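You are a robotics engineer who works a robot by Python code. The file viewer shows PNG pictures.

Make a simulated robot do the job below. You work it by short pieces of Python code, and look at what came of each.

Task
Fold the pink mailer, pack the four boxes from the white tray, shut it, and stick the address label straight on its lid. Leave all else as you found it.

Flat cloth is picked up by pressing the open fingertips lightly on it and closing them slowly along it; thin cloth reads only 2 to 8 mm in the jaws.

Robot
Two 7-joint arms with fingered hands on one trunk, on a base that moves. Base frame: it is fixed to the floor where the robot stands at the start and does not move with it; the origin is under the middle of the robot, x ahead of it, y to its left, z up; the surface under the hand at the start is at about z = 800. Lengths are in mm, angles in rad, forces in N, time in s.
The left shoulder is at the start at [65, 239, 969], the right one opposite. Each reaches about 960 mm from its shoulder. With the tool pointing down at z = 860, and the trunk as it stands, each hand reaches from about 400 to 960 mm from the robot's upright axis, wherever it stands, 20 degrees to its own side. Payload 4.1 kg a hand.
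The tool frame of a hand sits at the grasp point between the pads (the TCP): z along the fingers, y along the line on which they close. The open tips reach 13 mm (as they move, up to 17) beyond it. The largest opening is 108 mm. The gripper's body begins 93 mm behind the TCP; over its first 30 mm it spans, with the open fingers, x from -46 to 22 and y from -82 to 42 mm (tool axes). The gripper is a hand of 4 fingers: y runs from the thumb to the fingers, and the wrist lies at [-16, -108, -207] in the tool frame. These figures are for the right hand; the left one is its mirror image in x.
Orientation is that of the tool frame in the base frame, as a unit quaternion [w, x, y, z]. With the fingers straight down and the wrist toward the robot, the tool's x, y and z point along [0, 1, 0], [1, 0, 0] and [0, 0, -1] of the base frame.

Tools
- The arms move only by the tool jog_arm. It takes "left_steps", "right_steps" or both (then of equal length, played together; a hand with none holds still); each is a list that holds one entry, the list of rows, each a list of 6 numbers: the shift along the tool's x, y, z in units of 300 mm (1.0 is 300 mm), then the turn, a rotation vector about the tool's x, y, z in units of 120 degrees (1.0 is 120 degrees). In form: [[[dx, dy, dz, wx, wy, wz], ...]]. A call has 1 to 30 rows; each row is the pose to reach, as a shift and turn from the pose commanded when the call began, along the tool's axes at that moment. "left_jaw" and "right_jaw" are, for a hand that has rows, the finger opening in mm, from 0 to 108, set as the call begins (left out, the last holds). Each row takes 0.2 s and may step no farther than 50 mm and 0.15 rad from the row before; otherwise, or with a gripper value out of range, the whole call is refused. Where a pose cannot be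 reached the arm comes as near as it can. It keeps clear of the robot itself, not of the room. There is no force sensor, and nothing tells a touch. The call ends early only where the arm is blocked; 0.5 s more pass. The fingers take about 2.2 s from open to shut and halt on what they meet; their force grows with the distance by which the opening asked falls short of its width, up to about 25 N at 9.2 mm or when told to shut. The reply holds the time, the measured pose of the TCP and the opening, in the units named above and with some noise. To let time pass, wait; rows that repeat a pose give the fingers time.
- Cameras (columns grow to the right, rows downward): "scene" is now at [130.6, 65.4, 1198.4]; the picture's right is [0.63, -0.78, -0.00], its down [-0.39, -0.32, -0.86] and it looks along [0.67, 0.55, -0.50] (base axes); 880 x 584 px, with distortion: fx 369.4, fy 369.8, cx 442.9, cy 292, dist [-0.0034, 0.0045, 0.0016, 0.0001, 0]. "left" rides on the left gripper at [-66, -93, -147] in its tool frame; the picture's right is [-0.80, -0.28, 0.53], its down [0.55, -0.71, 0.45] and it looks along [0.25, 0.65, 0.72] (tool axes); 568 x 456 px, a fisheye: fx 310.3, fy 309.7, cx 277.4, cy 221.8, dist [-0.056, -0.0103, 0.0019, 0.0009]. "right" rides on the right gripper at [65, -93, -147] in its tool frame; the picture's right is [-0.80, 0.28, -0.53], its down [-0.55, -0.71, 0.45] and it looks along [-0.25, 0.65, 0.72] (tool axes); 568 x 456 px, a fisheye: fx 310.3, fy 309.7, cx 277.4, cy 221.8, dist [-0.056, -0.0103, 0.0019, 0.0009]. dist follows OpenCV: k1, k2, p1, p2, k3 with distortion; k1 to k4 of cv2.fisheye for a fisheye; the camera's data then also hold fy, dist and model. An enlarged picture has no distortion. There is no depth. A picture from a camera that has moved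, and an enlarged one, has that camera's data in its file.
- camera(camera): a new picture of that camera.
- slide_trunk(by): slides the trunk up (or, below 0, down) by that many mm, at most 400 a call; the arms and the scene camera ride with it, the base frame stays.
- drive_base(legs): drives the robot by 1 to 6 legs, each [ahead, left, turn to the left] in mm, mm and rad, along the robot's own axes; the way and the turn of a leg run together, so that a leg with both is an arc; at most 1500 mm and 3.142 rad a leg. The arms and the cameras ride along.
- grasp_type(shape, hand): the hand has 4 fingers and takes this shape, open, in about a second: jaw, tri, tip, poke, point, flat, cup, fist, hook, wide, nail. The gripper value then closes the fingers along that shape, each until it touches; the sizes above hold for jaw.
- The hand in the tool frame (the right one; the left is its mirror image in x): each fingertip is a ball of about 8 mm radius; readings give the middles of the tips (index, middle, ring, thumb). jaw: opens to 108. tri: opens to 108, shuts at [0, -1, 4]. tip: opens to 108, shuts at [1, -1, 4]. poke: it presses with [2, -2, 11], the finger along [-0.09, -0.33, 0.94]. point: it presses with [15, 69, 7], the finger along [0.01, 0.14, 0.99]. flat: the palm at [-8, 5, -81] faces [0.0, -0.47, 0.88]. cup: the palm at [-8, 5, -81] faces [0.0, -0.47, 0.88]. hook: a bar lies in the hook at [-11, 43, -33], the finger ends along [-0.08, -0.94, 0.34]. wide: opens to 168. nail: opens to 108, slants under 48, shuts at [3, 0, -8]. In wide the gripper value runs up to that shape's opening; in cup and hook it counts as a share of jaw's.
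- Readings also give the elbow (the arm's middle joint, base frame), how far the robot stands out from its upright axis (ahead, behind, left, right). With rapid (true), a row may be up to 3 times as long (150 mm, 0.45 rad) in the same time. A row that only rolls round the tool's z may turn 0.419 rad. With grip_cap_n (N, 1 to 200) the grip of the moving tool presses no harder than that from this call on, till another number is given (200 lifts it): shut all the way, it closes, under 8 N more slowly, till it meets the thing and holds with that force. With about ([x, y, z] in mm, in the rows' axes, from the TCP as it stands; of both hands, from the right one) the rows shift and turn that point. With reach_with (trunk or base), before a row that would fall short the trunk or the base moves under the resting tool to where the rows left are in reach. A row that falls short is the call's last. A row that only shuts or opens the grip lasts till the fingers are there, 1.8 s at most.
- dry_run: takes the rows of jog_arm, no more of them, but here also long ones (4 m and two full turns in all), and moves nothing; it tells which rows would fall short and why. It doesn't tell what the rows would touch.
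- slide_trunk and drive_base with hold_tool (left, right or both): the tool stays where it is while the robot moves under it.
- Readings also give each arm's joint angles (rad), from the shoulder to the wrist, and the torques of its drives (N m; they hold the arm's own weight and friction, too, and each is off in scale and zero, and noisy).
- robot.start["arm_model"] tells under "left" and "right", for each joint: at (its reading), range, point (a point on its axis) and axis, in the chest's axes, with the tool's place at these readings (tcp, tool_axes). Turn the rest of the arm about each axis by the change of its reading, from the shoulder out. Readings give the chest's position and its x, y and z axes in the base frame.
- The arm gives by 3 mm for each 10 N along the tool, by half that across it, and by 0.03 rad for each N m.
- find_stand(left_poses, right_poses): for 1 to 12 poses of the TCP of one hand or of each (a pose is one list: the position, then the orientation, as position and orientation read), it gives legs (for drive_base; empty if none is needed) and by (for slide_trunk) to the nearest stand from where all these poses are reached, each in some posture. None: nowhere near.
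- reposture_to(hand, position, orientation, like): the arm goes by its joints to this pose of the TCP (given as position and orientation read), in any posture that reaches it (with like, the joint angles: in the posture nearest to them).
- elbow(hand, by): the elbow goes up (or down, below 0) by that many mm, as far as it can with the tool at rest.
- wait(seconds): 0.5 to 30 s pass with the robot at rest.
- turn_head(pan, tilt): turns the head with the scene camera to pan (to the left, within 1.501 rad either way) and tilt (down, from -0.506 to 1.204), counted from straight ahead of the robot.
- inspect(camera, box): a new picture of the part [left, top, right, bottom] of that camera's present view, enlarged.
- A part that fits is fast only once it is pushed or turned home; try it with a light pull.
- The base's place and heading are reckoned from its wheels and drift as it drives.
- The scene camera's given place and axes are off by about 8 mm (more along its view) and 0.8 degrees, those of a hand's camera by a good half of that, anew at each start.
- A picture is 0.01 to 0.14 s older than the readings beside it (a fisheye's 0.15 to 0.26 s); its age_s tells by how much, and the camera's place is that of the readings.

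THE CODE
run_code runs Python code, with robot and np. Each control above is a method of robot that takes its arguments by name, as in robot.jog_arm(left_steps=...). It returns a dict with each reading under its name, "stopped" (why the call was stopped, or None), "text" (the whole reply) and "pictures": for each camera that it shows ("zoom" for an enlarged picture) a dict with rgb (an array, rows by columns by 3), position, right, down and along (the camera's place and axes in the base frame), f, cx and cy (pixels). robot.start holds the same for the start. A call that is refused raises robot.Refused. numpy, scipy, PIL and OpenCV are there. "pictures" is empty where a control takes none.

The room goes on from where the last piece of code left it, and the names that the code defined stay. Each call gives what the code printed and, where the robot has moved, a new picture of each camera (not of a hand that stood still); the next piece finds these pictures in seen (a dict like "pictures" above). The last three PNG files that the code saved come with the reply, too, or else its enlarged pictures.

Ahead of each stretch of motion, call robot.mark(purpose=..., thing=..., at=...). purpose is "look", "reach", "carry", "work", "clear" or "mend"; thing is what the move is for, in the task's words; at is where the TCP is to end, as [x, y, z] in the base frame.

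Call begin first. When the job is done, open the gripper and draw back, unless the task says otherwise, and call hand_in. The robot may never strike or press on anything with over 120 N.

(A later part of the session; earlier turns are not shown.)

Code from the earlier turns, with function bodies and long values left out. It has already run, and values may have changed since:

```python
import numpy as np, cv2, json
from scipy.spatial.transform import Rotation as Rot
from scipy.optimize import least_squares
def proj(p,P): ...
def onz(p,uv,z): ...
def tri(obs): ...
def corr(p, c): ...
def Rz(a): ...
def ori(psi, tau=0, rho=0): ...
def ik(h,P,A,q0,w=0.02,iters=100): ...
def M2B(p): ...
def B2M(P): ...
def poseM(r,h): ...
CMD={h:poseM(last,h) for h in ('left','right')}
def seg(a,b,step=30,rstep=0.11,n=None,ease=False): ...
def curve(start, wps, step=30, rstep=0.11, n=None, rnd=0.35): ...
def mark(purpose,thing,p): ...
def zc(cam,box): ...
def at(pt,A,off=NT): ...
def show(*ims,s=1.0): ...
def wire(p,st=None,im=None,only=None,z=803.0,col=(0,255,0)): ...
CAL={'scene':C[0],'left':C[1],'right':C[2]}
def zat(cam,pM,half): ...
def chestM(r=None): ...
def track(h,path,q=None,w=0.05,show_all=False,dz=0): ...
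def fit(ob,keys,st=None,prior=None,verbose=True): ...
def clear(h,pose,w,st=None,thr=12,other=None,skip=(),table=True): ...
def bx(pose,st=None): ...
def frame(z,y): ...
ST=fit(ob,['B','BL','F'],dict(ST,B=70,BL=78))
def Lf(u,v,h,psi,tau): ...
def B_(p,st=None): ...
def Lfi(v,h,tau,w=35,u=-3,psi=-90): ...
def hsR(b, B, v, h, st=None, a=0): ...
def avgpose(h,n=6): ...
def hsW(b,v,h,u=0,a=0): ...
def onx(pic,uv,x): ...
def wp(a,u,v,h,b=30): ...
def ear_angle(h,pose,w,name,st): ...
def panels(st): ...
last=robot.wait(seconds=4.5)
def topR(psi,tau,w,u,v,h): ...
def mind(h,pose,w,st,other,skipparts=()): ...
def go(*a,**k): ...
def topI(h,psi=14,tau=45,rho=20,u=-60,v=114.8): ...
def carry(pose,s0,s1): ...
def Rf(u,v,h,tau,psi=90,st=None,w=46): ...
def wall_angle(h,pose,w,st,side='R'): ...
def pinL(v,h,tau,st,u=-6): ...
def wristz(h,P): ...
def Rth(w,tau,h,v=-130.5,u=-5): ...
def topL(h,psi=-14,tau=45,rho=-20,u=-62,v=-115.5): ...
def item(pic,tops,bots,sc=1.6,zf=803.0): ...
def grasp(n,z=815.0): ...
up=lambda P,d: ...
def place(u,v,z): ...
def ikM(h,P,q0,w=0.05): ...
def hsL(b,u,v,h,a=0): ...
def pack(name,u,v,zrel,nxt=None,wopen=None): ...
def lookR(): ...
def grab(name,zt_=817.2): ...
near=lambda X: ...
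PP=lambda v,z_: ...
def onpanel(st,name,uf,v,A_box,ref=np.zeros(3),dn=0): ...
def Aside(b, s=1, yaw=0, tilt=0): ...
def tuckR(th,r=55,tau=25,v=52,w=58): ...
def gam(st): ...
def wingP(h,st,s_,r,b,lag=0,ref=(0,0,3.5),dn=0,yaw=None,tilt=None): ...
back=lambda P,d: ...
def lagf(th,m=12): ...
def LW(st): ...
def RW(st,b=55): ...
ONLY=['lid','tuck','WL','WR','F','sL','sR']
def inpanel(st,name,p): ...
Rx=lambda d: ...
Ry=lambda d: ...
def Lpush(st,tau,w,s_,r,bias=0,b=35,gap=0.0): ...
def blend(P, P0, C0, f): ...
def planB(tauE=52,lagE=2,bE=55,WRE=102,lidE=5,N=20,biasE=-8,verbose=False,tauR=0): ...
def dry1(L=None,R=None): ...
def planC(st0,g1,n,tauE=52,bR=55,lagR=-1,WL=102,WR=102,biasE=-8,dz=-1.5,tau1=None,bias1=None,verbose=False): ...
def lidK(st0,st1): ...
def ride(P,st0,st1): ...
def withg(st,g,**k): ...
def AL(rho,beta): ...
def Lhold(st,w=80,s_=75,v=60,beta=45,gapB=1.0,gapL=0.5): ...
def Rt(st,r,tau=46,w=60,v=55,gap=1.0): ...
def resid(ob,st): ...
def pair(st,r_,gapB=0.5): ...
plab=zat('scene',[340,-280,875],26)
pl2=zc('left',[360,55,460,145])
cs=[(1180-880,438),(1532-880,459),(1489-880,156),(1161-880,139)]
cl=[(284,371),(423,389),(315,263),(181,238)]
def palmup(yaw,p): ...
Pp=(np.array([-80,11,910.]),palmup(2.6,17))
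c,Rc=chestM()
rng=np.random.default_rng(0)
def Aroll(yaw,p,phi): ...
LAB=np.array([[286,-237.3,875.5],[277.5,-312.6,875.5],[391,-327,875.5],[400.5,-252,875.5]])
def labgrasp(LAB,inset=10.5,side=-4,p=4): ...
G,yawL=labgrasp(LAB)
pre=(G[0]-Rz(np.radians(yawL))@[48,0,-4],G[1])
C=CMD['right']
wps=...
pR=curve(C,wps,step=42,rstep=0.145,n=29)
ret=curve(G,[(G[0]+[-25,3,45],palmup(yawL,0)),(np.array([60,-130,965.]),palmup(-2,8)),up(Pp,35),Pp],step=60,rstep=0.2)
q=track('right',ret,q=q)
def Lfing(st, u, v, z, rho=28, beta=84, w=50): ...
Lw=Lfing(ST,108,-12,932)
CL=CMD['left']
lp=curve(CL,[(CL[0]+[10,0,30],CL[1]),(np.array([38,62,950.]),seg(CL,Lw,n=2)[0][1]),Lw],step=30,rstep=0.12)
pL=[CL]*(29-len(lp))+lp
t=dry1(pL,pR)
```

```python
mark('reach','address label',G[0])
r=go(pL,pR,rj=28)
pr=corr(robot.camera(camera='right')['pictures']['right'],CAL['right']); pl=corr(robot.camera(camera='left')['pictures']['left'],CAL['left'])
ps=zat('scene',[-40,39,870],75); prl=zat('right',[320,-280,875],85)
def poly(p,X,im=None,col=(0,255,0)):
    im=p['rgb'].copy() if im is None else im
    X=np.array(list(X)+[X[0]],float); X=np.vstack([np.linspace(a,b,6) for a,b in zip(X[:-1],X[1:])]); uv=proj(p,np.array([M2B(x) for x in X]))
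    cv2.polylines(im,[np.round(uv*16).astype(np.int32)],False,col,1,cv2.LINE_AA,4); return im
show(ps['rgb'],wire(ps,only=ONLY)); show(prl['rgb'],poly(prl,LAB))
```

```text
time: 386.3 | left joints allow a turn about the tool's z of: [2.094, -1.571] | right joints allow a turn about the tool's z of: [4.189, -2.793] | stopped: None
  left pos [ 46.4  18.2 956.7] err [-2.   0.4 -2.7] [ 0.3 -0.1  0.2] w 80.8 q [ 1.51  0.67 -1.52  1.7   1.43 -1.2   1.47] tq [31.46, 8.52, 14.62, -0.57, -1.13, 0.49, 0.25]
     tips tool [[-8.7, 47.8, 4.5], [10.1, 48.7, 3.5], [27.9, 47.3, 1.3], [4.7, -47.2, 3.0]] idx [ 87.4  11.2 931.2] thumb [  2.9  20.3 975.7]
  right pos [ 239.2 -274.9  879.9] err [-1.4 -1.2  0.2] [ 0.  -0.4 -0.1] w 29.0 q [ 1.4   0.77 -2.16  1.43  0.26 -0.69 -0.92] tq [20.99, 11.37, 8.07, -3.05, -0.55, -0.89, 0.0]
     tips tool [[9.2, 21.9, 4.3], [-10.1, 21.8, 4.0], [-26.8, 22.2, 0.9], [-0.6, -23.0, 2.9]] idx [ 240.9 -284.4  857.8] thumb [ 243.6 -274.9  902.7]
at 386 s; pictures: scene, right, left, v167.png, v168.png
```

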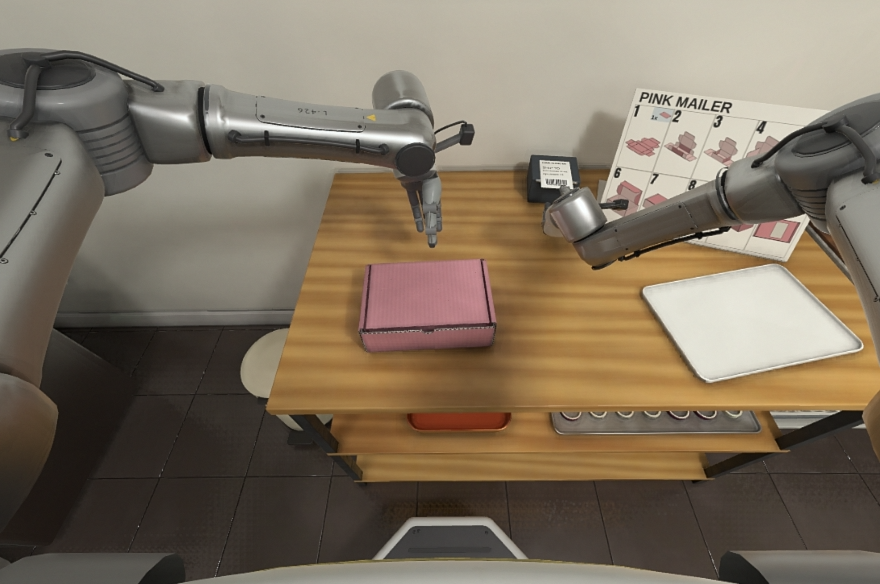

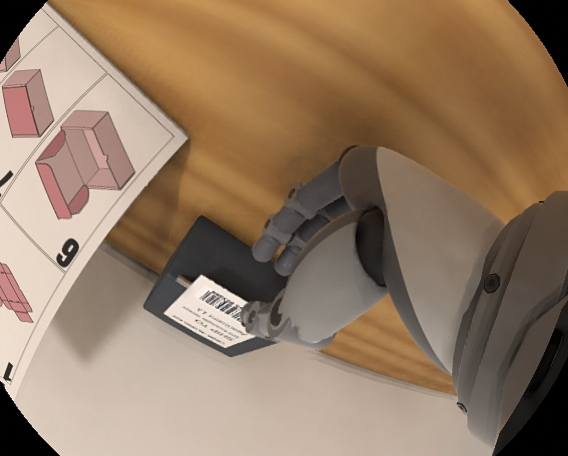

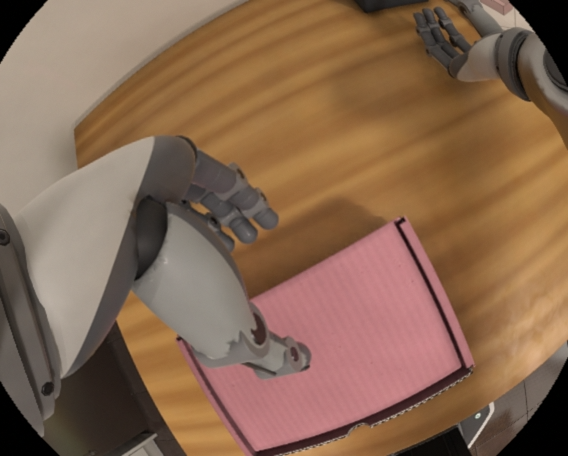

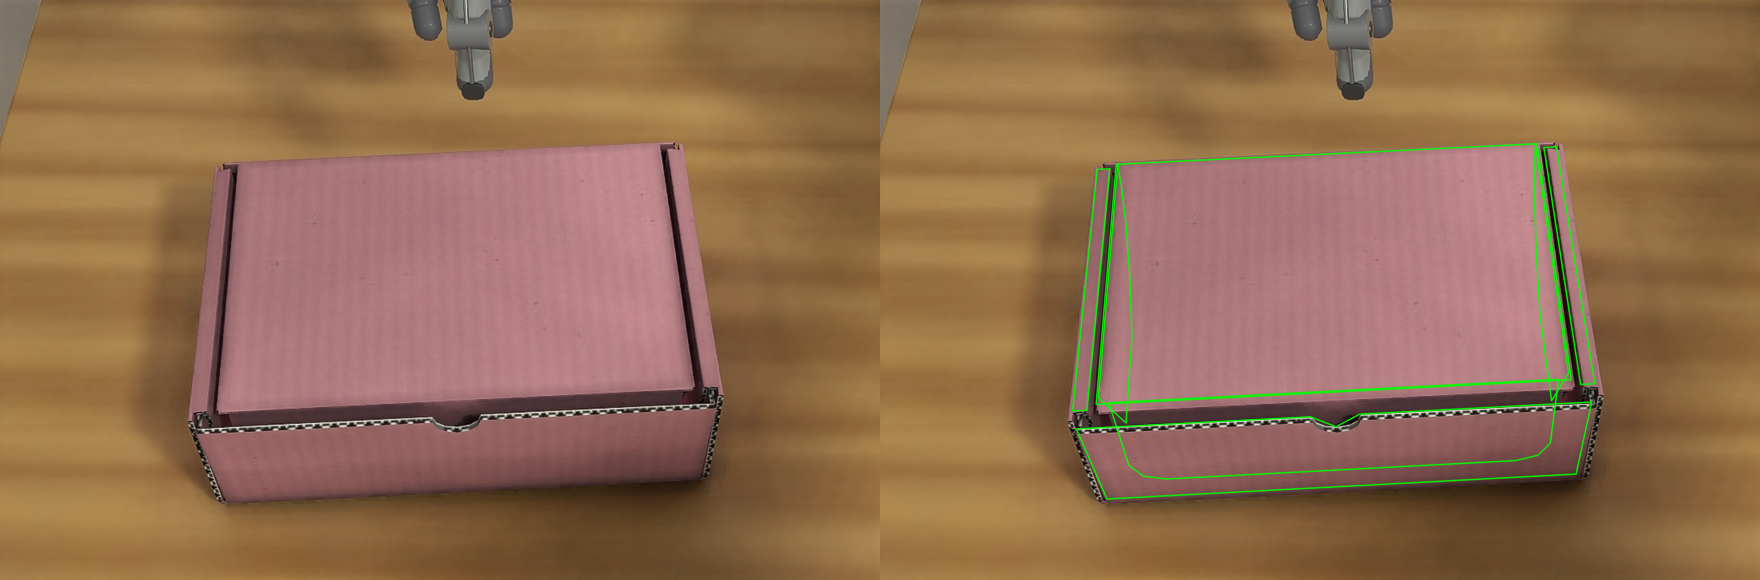

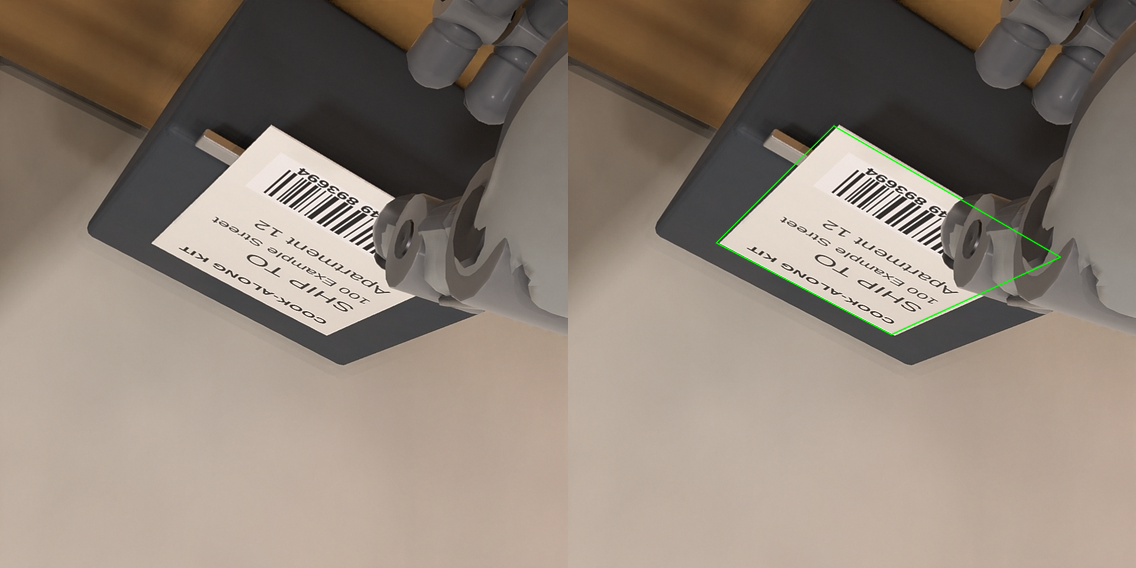

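```python
LC=np.array([[-57.6,38,0],[-57.6,-38,0],[57.6,-38,0],[57.6,38,0]])  # NL,NR,FR,FL
def labpts(x): return x[:3]+LC@Rot.from_euler('ZYX',x[3:6],degrees=True).as_matrix().T
def labfit(ob,x0,free=(0,1,2,3)):
    x0=np.array(x0,float); free=list(free)
    def f(y):
        x=x0.copy(); x[free]=y; X=labpts(x); o=[]
        for p,i,uv in ob:
            W=M2B(X[i]); o+=list((proj(p,W)[0]-uv)*((W-p['position'])@p['along'])/p['f'])
        return np.array(o)
    s=least_squares(f,x0[free]); x=x0.copy(); x[free]=s.x; print(x.round(1),'rms',np.sqrt(np.mean(s.fun**2)).round(2)); return x
obR=[(prl,1,(271,125)),(prl,2,(152,243)),(prl,3,(327,335))]
x=labfit(obR,[339,-282,875.5,-7.3,0,0])
xa=labfit(obR+[(plab,i,c) for i,c in enumerate(cs)],[339,-282,875.5,-7.3,0,0])
Rl=Rz(np.radians(x[3]))
for uv,dz in (((205,137),-1),((196,145),-1),((205,129),-5)): print((Rl.T@(B2M(onz(prl,uv,x[2]+dz))-x[:3])).round(1))
LAB=labpts((x+xa)/2); G,yawL=labgrasp(LAB); print(G[0].round(1),yawL)
```

```text
[ 338.8 -280.8  875.    -7.1    0.     0. ] rms 0.06
[ 337.3 -281.4  876.3   -7.3    0.     0. ] rms 0.56
[-31.5 -49.   -1. ]
[-24.4 -49.5  -1. ]
[-27.9 -49.9  -5. ]
[ 287.4 -278.7  875.9] -7.195600838493031
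at 386 s; pictures: none, as the robot has not moved
```

```python
XL=x.copy(); LAB=labpts(XL); G,yawL=labgrasp(LAB,inset=10.5); Gc=(G[0]+[1.2,1.2,0],G[1])
r=go(R=seg(CMD['right'],Gc,n=5,ease=True),rj=20)
prl=zat('right',[320,-280,875],85); show(prl['rgb'],poly(prl,LAB))
p,A=poseM(r,'right'); print('label edge in tool',(A.T@((LAB[0]+LAB[1])/2-p)).round(1))
d=A.T@((LAB[0]+LAB[1])/2-p)
if abs(d[1])<2.5 and -10<d[2]<-4:
    r=go(R=[Gc]*3,rj=0,grip_cap_n=12)
    prl2=zat('right',[320,-280,875],85); ps=zat('scene',[330,-280,875],30); show(prl2['rgb'],poly(prl2,LAB)); show(poly(ps,LAB))
```

```text
time: 388.1 | right joints allow a turn about the tool's z of: [2.443, -1.745] | stopped: None
  right pos [ 288.2 -277.5  875.1] err [-1.2 -0.3 -0.1] [ 0.1 -0.4 -0.3] w 19.5 q [ 1.39  0.67 -2.16  1.19  0.37 -0.55 -0.99] tq [21.66, 11.45, 6.98, -4.35, -0.49, -0.77, 0.01]
     tips tool [[7.1, 16.5, 4.0], [-9.7, 17.8, 3.8], [-26.9, 17.5, -0.4], [-0.4, -18.1, 2.7]] idx [ 290.2 -284.9  858.4] thumb [ 292.  -277.7  893. ]
label edge in tool [-3.   0.6 -6.9]
time: 390.0 | right joints allow a turn about the tool's z of: [2.443, -1.745] | stopped: None
  right pos [ 288.6 -277.6  875.6] err [-0.8 -0.3  0.4] [ 0.  -0.4 -0.2] w 0.7 q [ 1.39  0.67 -2.16  1.19  0.37 -0.55 -0.99] tq [21.26, 11.93, 6.87, -4.72, -0.36, -1.08, 0.08]
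     tips tool [[8.7, 4.5, 2.5], [-9.9, 5.0, 4.3], [-27.2, 1.9, -0.2], [1.3, -6.8, 2.7]] idx [ 289.7 -286.5  870.9] thumb [ 291.5 -279.3  882.2]
at 390 s; pictures: scene, right, v169.png, v170.png, v171.png
```

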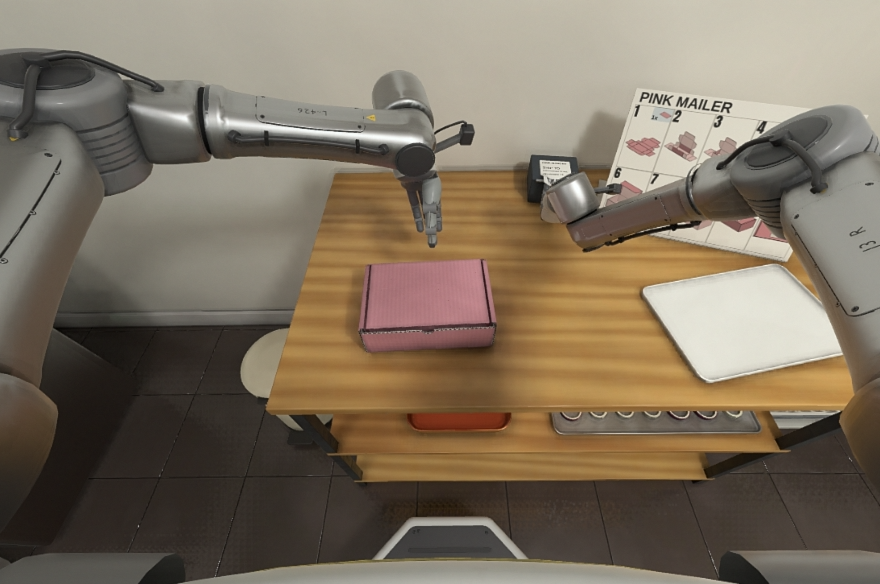

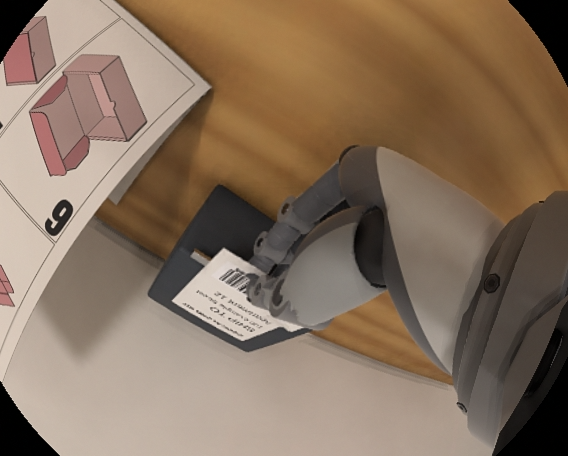

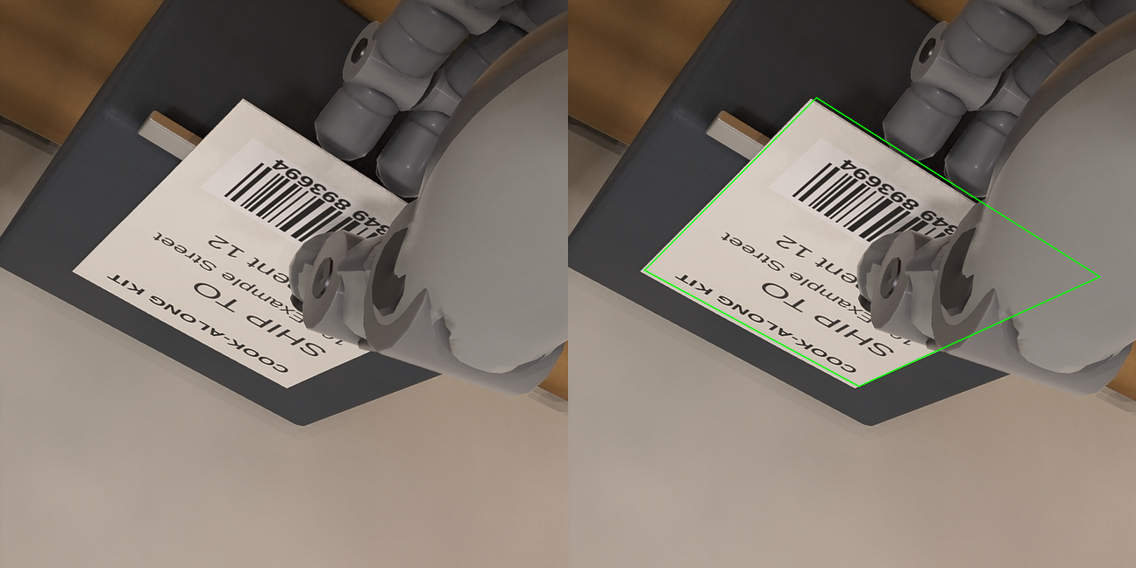

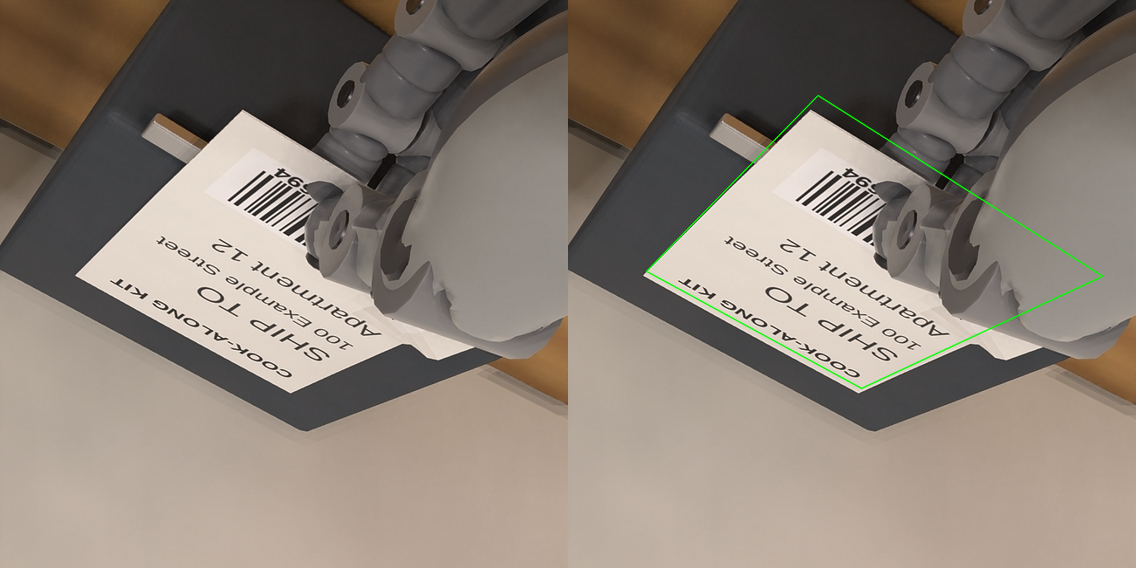

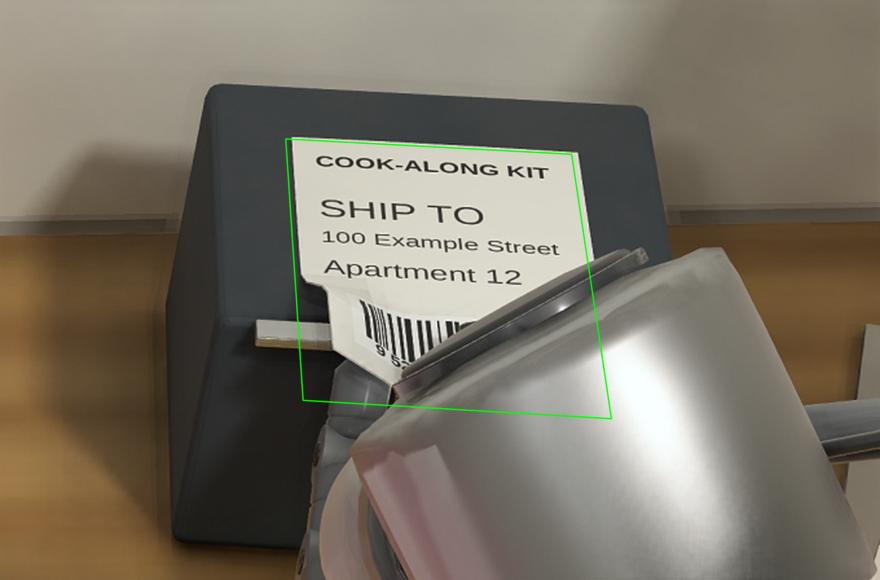

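```python
ps=zat('scene',[300,-260,880],16); pl2=zat('left',[300,-260,880],40); pr2=zc('right',[230,270,340,360])
show(ps['rgb'],pl2['rgb']); show(pr2['rgb'])
```

```text
at 390 s; pictures: v172.png, v173.png
```

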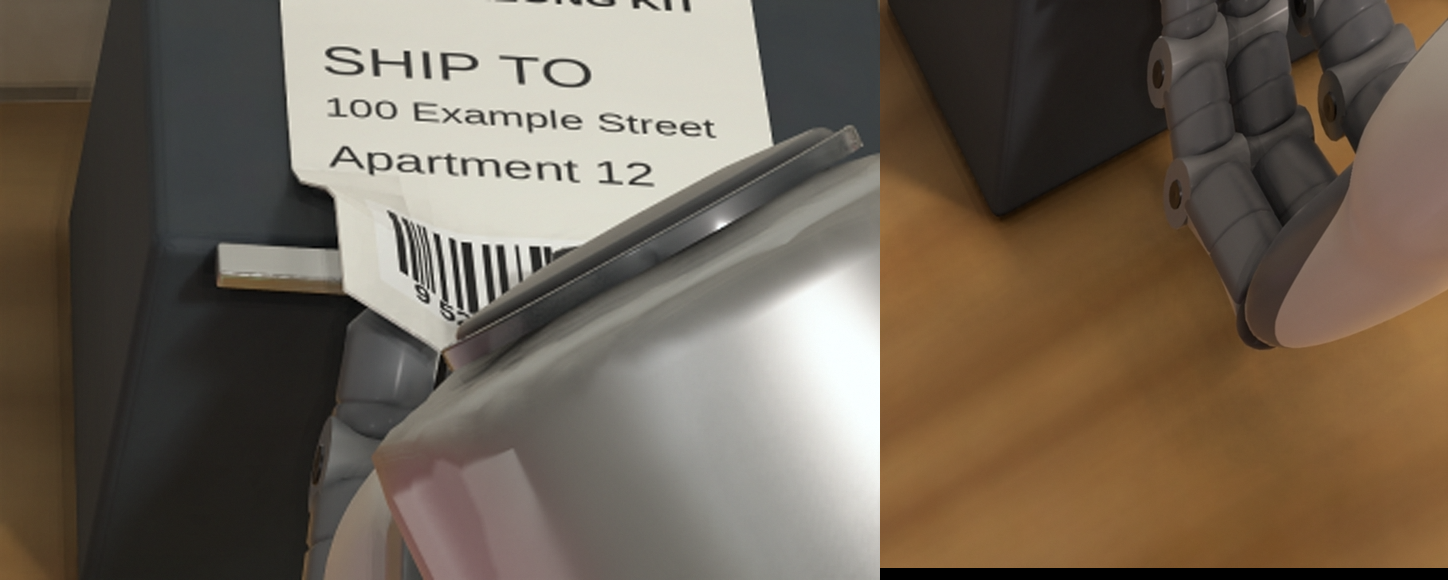

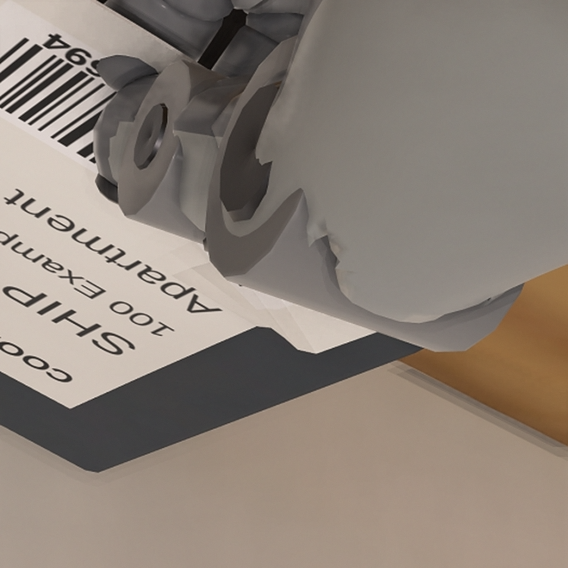

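```python
Rl=Rz(np.radians(yawL))
P1=(Gc[0]+Rl@[2,0,16],palmup(yawL,7))
mark('carry','address label',Pp[0])
r=go(R=seg(Gc,P1,n=4,ease=True))
prl=zat('right',[320,-280,885],85); ps=zat('scene',[330,-280,880],30); pl2=zc('left',[350,0,500,110])
show(prl['rgb'],poly(prl,LAB)); show(poly(ps,LAB),pl2['rgb'])
```

```text
time: 391.5 | right joints allow a turn about the tool's z of: [6.283, -2.094] | stopped: None
  right pos [ 290.  -277.2  893.3] err [-1.3  0.4  2.1] [-0.1 -0.4  0.1] w 0.7 q [ 1.44  0.7  -2.16  1.24  0.51 -0.54 -1.12] tq [21.72, 10.76, 7.43, -4.46, -0.48, -0.68, -0.09]
     tips tool [[8.7, 4.5, 2.5], [-9.9, 5.0, 4.3], [-27.2, 1.9, -0.2], [1.3, -6.8, 2.7]] idx [ 290.9 -286.1  888.6] thumb [ 293.3 -278.9  899.7]
at 391 s; pictures: scene, right, v174.png, v175.png
```

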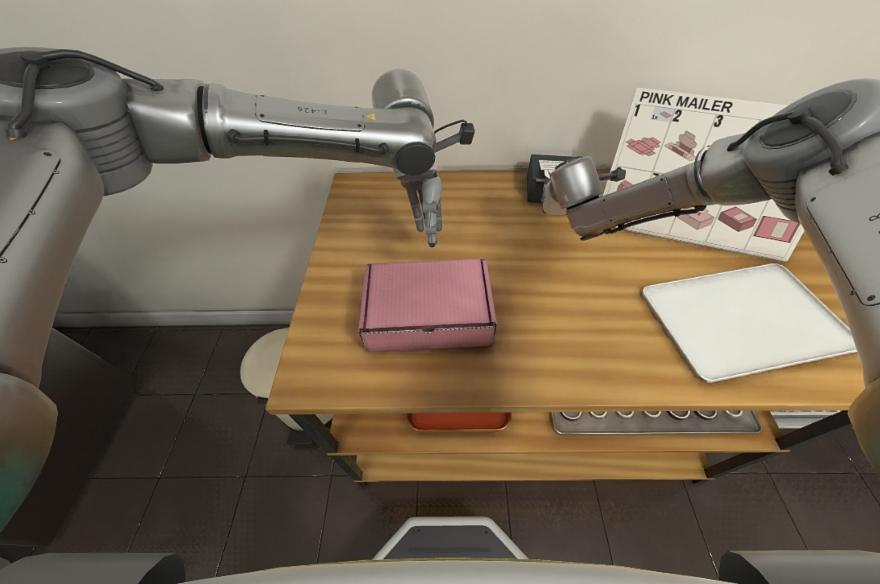

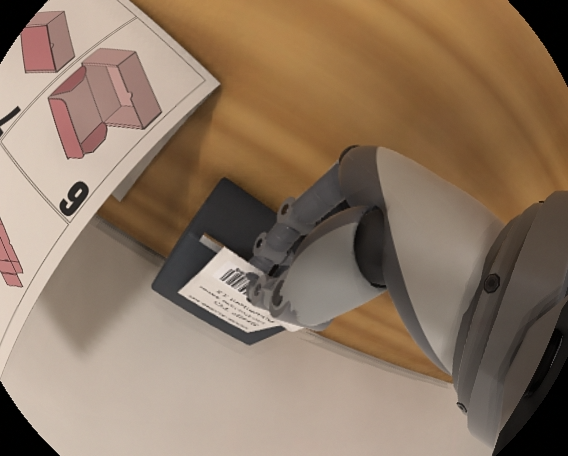

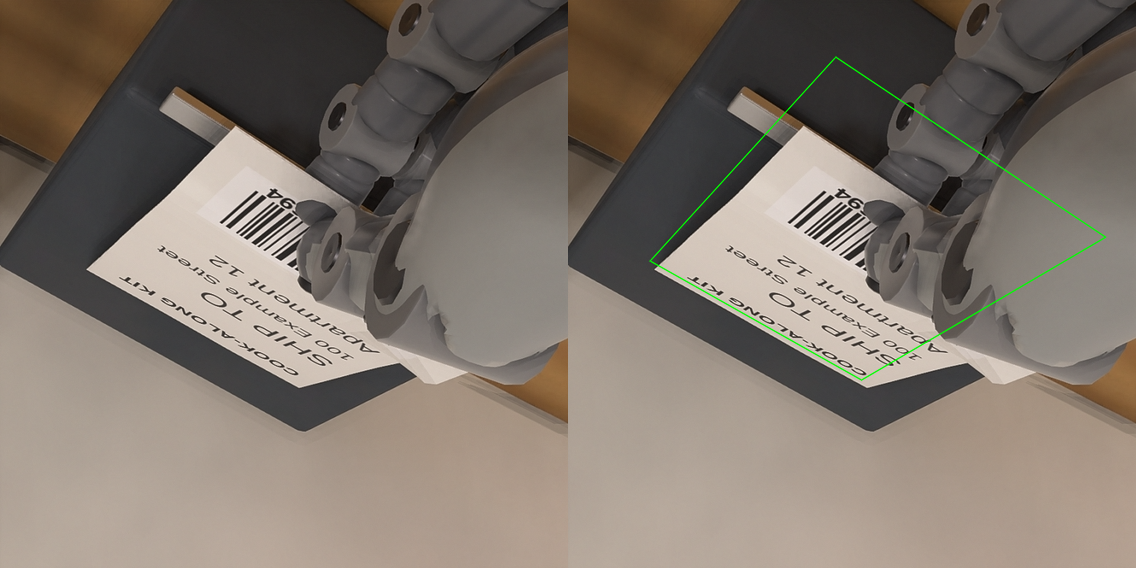

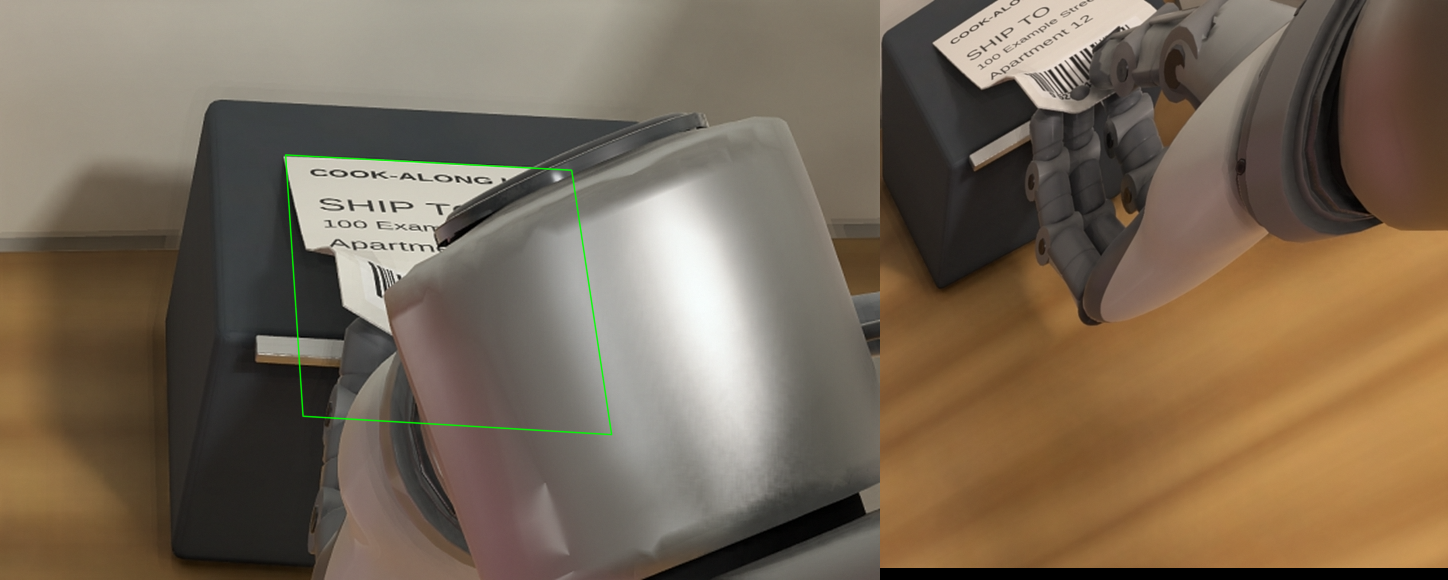

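```python
H1=(np.array([-20,-150,975.]),palmup(0,6))
pR=curve(CMD['right'],[(P1[0]+Rl@[-8,0,55],palmup(yawL,4)),(np.array([170,-235,978.]),palmup(-4,4)),H1],step=34)
t=dry1(R=pR); print(t,len(pR))
if 'every row' in t: r=go([CMD['left']],pR,lj=50)
pr=corr(robot.camera(camera='right')['pictures']['right'],CAL['right']); pl=corr(robot.camera(camera='left')['pictures']['left'],CAL['left'])
c_=H1[0]+[50,0,-15]
prl=zat('right',c_,90); pll=zat('left',c_,70); ps=zat('scene',c_,45)
show(prl['rgb'],pll['rgb']); show(ps['rgb'])
```

```text
every row is in reach 14
time: 395.5 | left joints allow a turn about the tool's z of: [2.094, -1.571] | right joints allow a turn about the tool's z of: [5.411, -1.571] | stopped: None
  left pos [ 45.6  17.4 957.8] err [-2.8 -0.3 -1.6] [0.2 0.  0.3] w 50.1 q [ 1.5   0.67 -1.52  1.7   1.43 -1.2   1.47] tq [32.21, 8.29, 15.5, -1.72, -0.98, 0.21, 0.22]
     tips tool [[-9.3, 31.8, 3.9], [10.4, 32.2, 3.8], [26.4, 32.9, 1.1], [3.4, -33.0, 2.3]] idx [ 72.8   9.2 940.3] thumb [ 15.1  19.  971. ]
  right pos [ -20.7 -149.8  976.1] err [-0.7  0.2  1.1] [-0.  -0.5 -0.1] w 1.3 q [ 1.55  0.85 -2.17  2.41  0.2  -1.43 -0.8 ] tq [15.47, 7.02, 7.44, 3.36, -1.15, -0.87, 0.02]
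     tips tool [[8.6, 4.2, 2.5], [-9.9, 4.3, 3.2], [-27.2, 1.9, -0.2], [1.3, -6.8, 2.7]] idx [ -18.6 -158.4  971.7] thumb [ -17.4 -151.1  982.6]
at 396 s; pictures: scene, right, left, v176.png, v177.png
```

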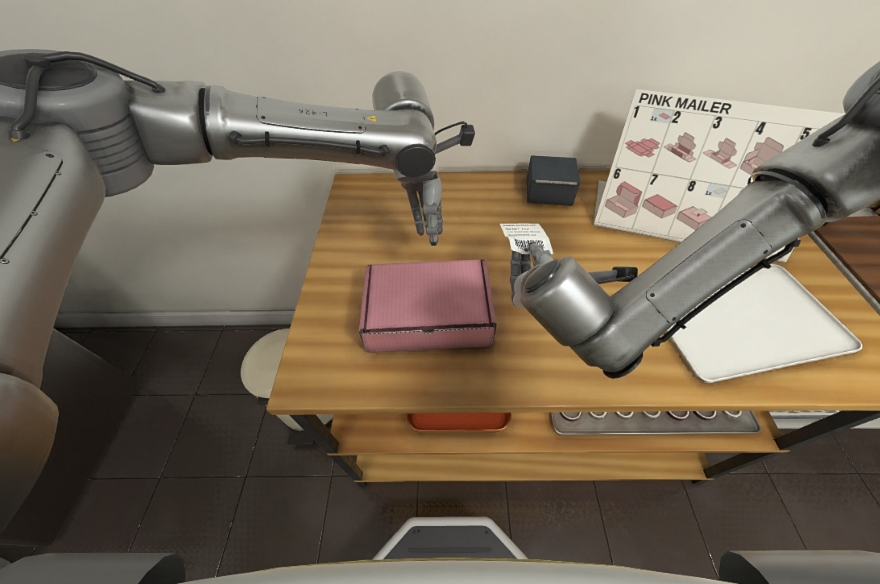

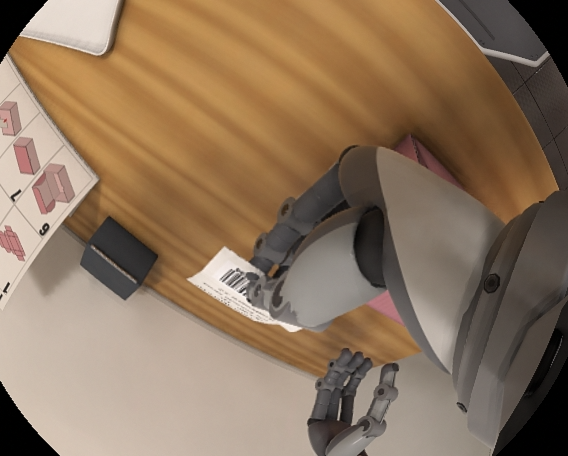

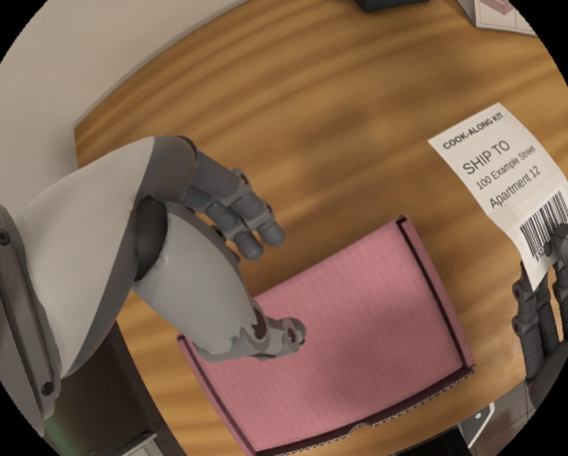

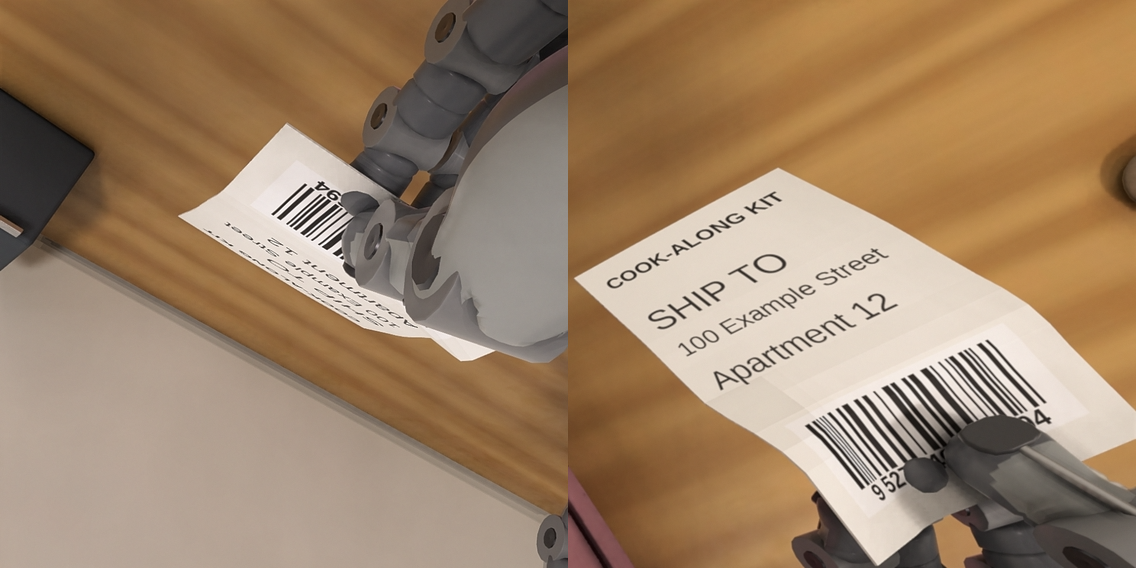

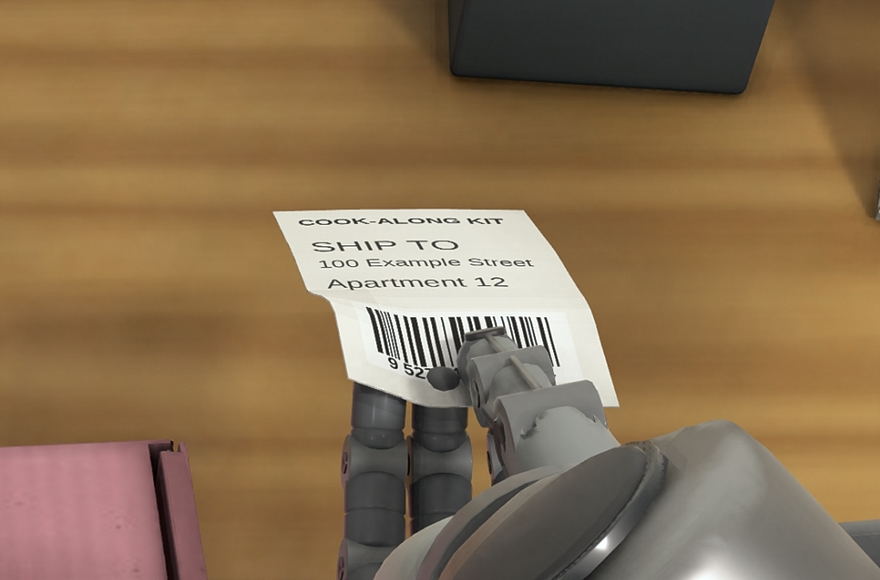

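```python
def T(*o):
    X,e=tri(list(o)); return B2M(X),np.round(e,1)
FLp,e1=T((ps,(273,211)),(pll,(7,277))); FRp,e2=T((ps,(525,210)),(pll,(210,168)),(prl,(178,215))); NRp,e3=T((ps,(619,406)),(prl,(287,123))); NLp,e4=T((ps,(348,378)),(pll,(308,566)))
for n,p,e in (('FL',FLp,e1),('FR',FRp,e2),('NR',NRp,e3),('NL',NLp,e4)): print(n,p.round(1),e,(p-poseM(last,'right')[0]).round(1))
print(np.linalg.norm(FLp-FRp),np.linalg.norm(FRp-NRp))
pb=zat('scene',[-34,35,870],66); pbl=zc('left',[165,195,485,456])
show(pb['rgb'],pbl['rgb'])
```

```text
FL [  79.5 -108.8  948.6] [0.9 0.9] [100.2  40.9 -27.5]
FR [  79.4 -184.   947. ] [0.1 1.8 1.9] [100.1 -34.2 -29.1]
NR [ -30.4 -185.1  976.2] [0.7 0.7] [ -9.8 -35.4   0.1]
NL [ -30.  -113.   989.2] [0.7 0.7] [-9.3 36.8 13.1]
75.1713803489104 113.72306808655603
at 396 s; pictures: v178.png
```

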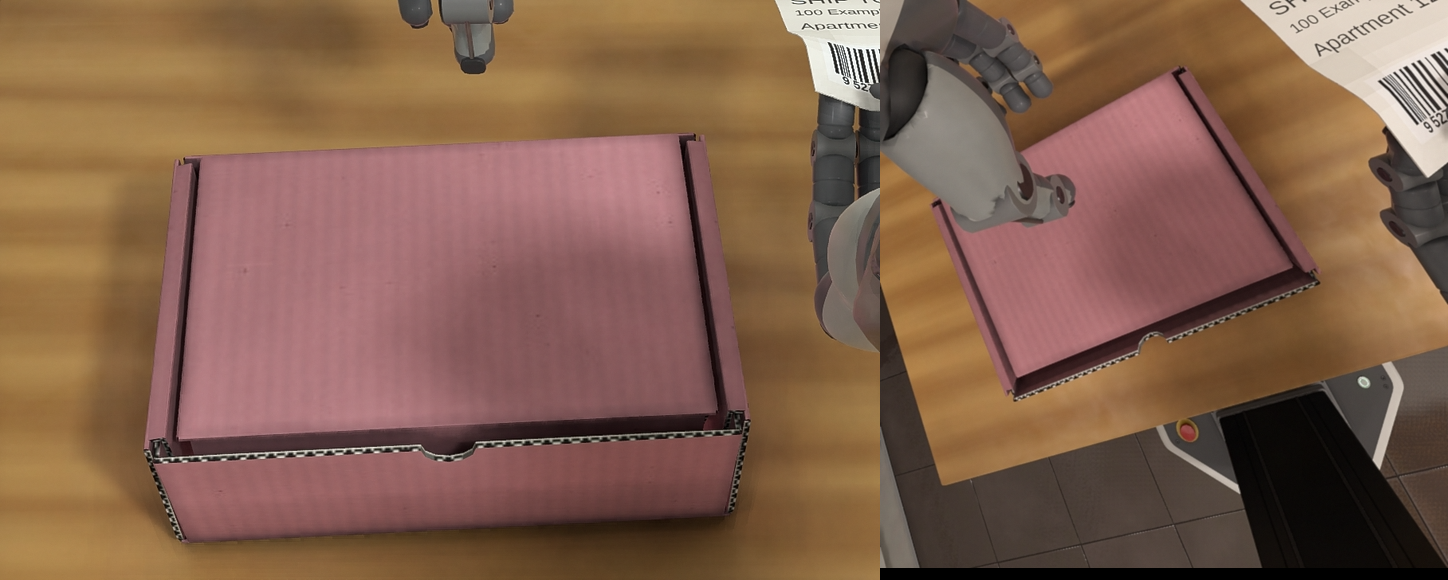

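```python
for n,a,b in (('BR',(680,135),(292,72)),('FR',(717,413),(415,267)),('FL',(178,440),(136,377))):
    p,e=T((pb,a),(pbl,b)); print(n,p.round(1),e,B_(p).round(1))
ob=[(pb,'lid',(156,110.5,800),(200,157)),(pb,'lid',(156,-110.5,800),(680,135)),(pb,'F',(-154.3,117.8,801.5),(156,460)),(pb,'F',(-154.3,-117.8,801.5),(742,431)),(pb,'F',(-77.5,117.8,800),(187,542)),(pb,'F',(-77.5,-117.8,800),(728,516)),
(pbl,'F',(-154.3,117.8,801.5),(135,399)),(pbl,'F',(-154.3,-117.8,801.5),(438,282)),(pbl,'lid',(156,-110.5,800),(292,72)),
(pb,'lid',(304,110.5,800),(178,440)),(pb,'lid',(304,-110.5,800),(717,413)),(pbl,'lid',(304,110.5,800),(136,377)),(pbl,'lid',(304,-110.5,800),(415,267))]
s=fit(ob,['du','dv','yaw','F','B','lid']); print(gam(s)); resid(ob,s)
for nm,p,cs_ in (('scene',pb,[(200,157),(680,135),(717,413),(178,440)]),):
    X=np.array([B2M(onz(p,c,z)) for c,z in zip(cs_,(881,881,877,877))]); print(X.round(1),[round(float(np.degrees(np.arctan2(*(X[(i+1)%4]-X[i])[[1,0]]))),1) for i in range(4)])
```

```text
BR [ 47.6 -73.7 880.8] [0.4 0.4] [  76.2 -112.8  880.8]
FR [-103.1  -79.3  878.1] [0.9 0.9] [ -74.6 -111.4  878.1]
FL [-111.9  141.3  877.6] [1. 1.] [-73.3 109.3 877.6]
{'du': -34.3, 'dv': 33.7, 'yaw': 2.4, 'F': 84.7, 'B': 91.6, 'lid': 89.9} rms mm 1.14
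91.51670874855603
   lid (156, 110.5, 800) (200, 157) [0.3 0.6]
   lid (156, -110.5, 800) (680, 135) [0.2 0.6]
   F (-154.3, 117.8, 801.5) (156, 460) [-0.   1.6]
   F (-154.3, -117.8, 801.5) (742, 431) [-0.2  1.8]
   F (-77.5, 117.8, 800) (187, 542) [1.4 0.7]
   F (-77.5, -117.8, 800) (728, 516) [-2.   0.4]
   F (-154.3, 117.8, 801.5) (135, 399) [ 1.2 -1.9]
   F (-154.3, -117.8, 801.5) (438, 282) [-1.3 -1. ]
   lid (156, -110.5, 800) (292, 72) [0.5 2.3]
   lid (304, 110.5, 800) (178, 440) [-0.6 -1.3]
   lid (304, -110.5, 800) (717, 413) [ 1.1 -1.1]
   lid (304, 110.5, 800) (136, 377) [ 1.  -0.3]
   lid (304, -110.5, 800) (415, 267) [-1.2 -0.6]
[[  38.   147.8  881. ]
 [  47.3  -73.3  881. ]
 [-102.5  -78.5  877. ]
 [-112.1  140.4  877. ]] [-87.6, -178.0, 92.5, 2.8]
at 396 s; pictures: none, as the robot has not moved
```

```python
ST.update(s)
yawB=2.4; RB=Rz(np.radians(yawB)); LIDC=np.array([-32.3,34.1,0])
def lidp(u,v,z): return LIDC+RB@[u,v,0]+[0,0,z]
TGT=np.array([lidp(a,b-20.4,879.3+a*0.022) for a,b,_ in LC]); FE=(TGT[2]+TGT[3])/2; print(TGT.round(1))
p,A=poseM(last,'right'); fe_tool=A.T@((FLp+FRp)/2-p); print(fe_tool.round(1))
eR=p-CMD['right'][0]
Ah=palmup(yawB,16); Hv=(FE+[0,0,10]-Ah@fe_tool-eR,Ah)
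Af=palmup(yawB,27); Pf=(FE+RB@[-103,-3.4,0]+[0,0,27]-eR,Af)
pR=curve(CMD['right'],[(Hv[0]+[8,-40,22],palmup(yawB,13)),Hv],step=26)
for P in pR+[Pf]: print(P[0].round(0),(P[0]+P[1]@fe_tool).round(0),wristz('right',P).round(0),clear('right',P,-4,ST,other=(CMD['left'],50)))
t=dry1(R=pR+[Pf,(Pf[0]+[-35,0,10],Af)]); print(t)
if 'every row' in t:
    mark('carry','address label',Pf[0]); r=go(R=pR)
    pb=zat('scene',[-34,20,880],60); pbl=zc('left',[230,190,490,450]); prl=zat('right',FE+[-30,0,15],95)
    show(poly(pb,TGT)); show(poly(pbl,TGT),poly(prl,TGT))
```

```text
[[-90.6  49.3 878. ]
 [-87.4 -26.7 878. ]
 [ 27.7 -21.8 880.6]
 [ 24.5  54.1 880.6]]
[ -3.5  18.7 102.4]
[ -25. -135.  973.] [  75. -131.  942.] [-217. -120. 1105.] {}
[ -31. -116.  970.] [  68. -111.  937.] [-221. -102. 1106.] {}
[-38. -93. 967.] [ 60. -88. 932.] [-225.  -81. 1107.] {}
[-46. -69. 963.] [ 51. -63. 926.] [-230.  -58. 1108.] {}
[-54. -45. 960.] [ 42. -38. 920.] [-234.  -36. 1109.] {}
[-60. -23. 953.] [ 35. -16. 910.] [-236.  -14. 1107.] {}
[-64.  -5. 943.] [ 30.   2. 899.] [-236.    4. 1101.] {}
[-66.   8. 936.] [ 27.  16. 889.] [-236.   17. 1097.] {}
[-76.   8. 906.] [  7.  15. 843.] [-212.   18. 1097.] {'F': 'middle -1', 'lid': 'middle 1', 'tuck': 'middle 2'}
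every row is in reach
time: 398.4 | right joints allow a turn about the tool's z of: [4.363, -1.745] | stopped: None
  right pos [-67.7   9.5 934.4] err [-1.5  1.  -1.2] [-0.2 -0.3  0. ] w 0.5 q [ 1.57  0.43 -1.97  2.28  0.6  -1.49 -0.75] tq [15.74, 7.71, 8.46, 2.5, -1.19, -0.7, -0.01]
     tips tool [[8.6, 4.2, 2.5], [-10.1, 4.0, 3.0], [-27.2, 1.9, -0.2], [1.3, -6.8, 2.7]] idx [-66.1   0.9 929.7] thumb [-63.2   8.4 940.2]
at 398 s; pictures: scene, right, v179.png, v180.png
```

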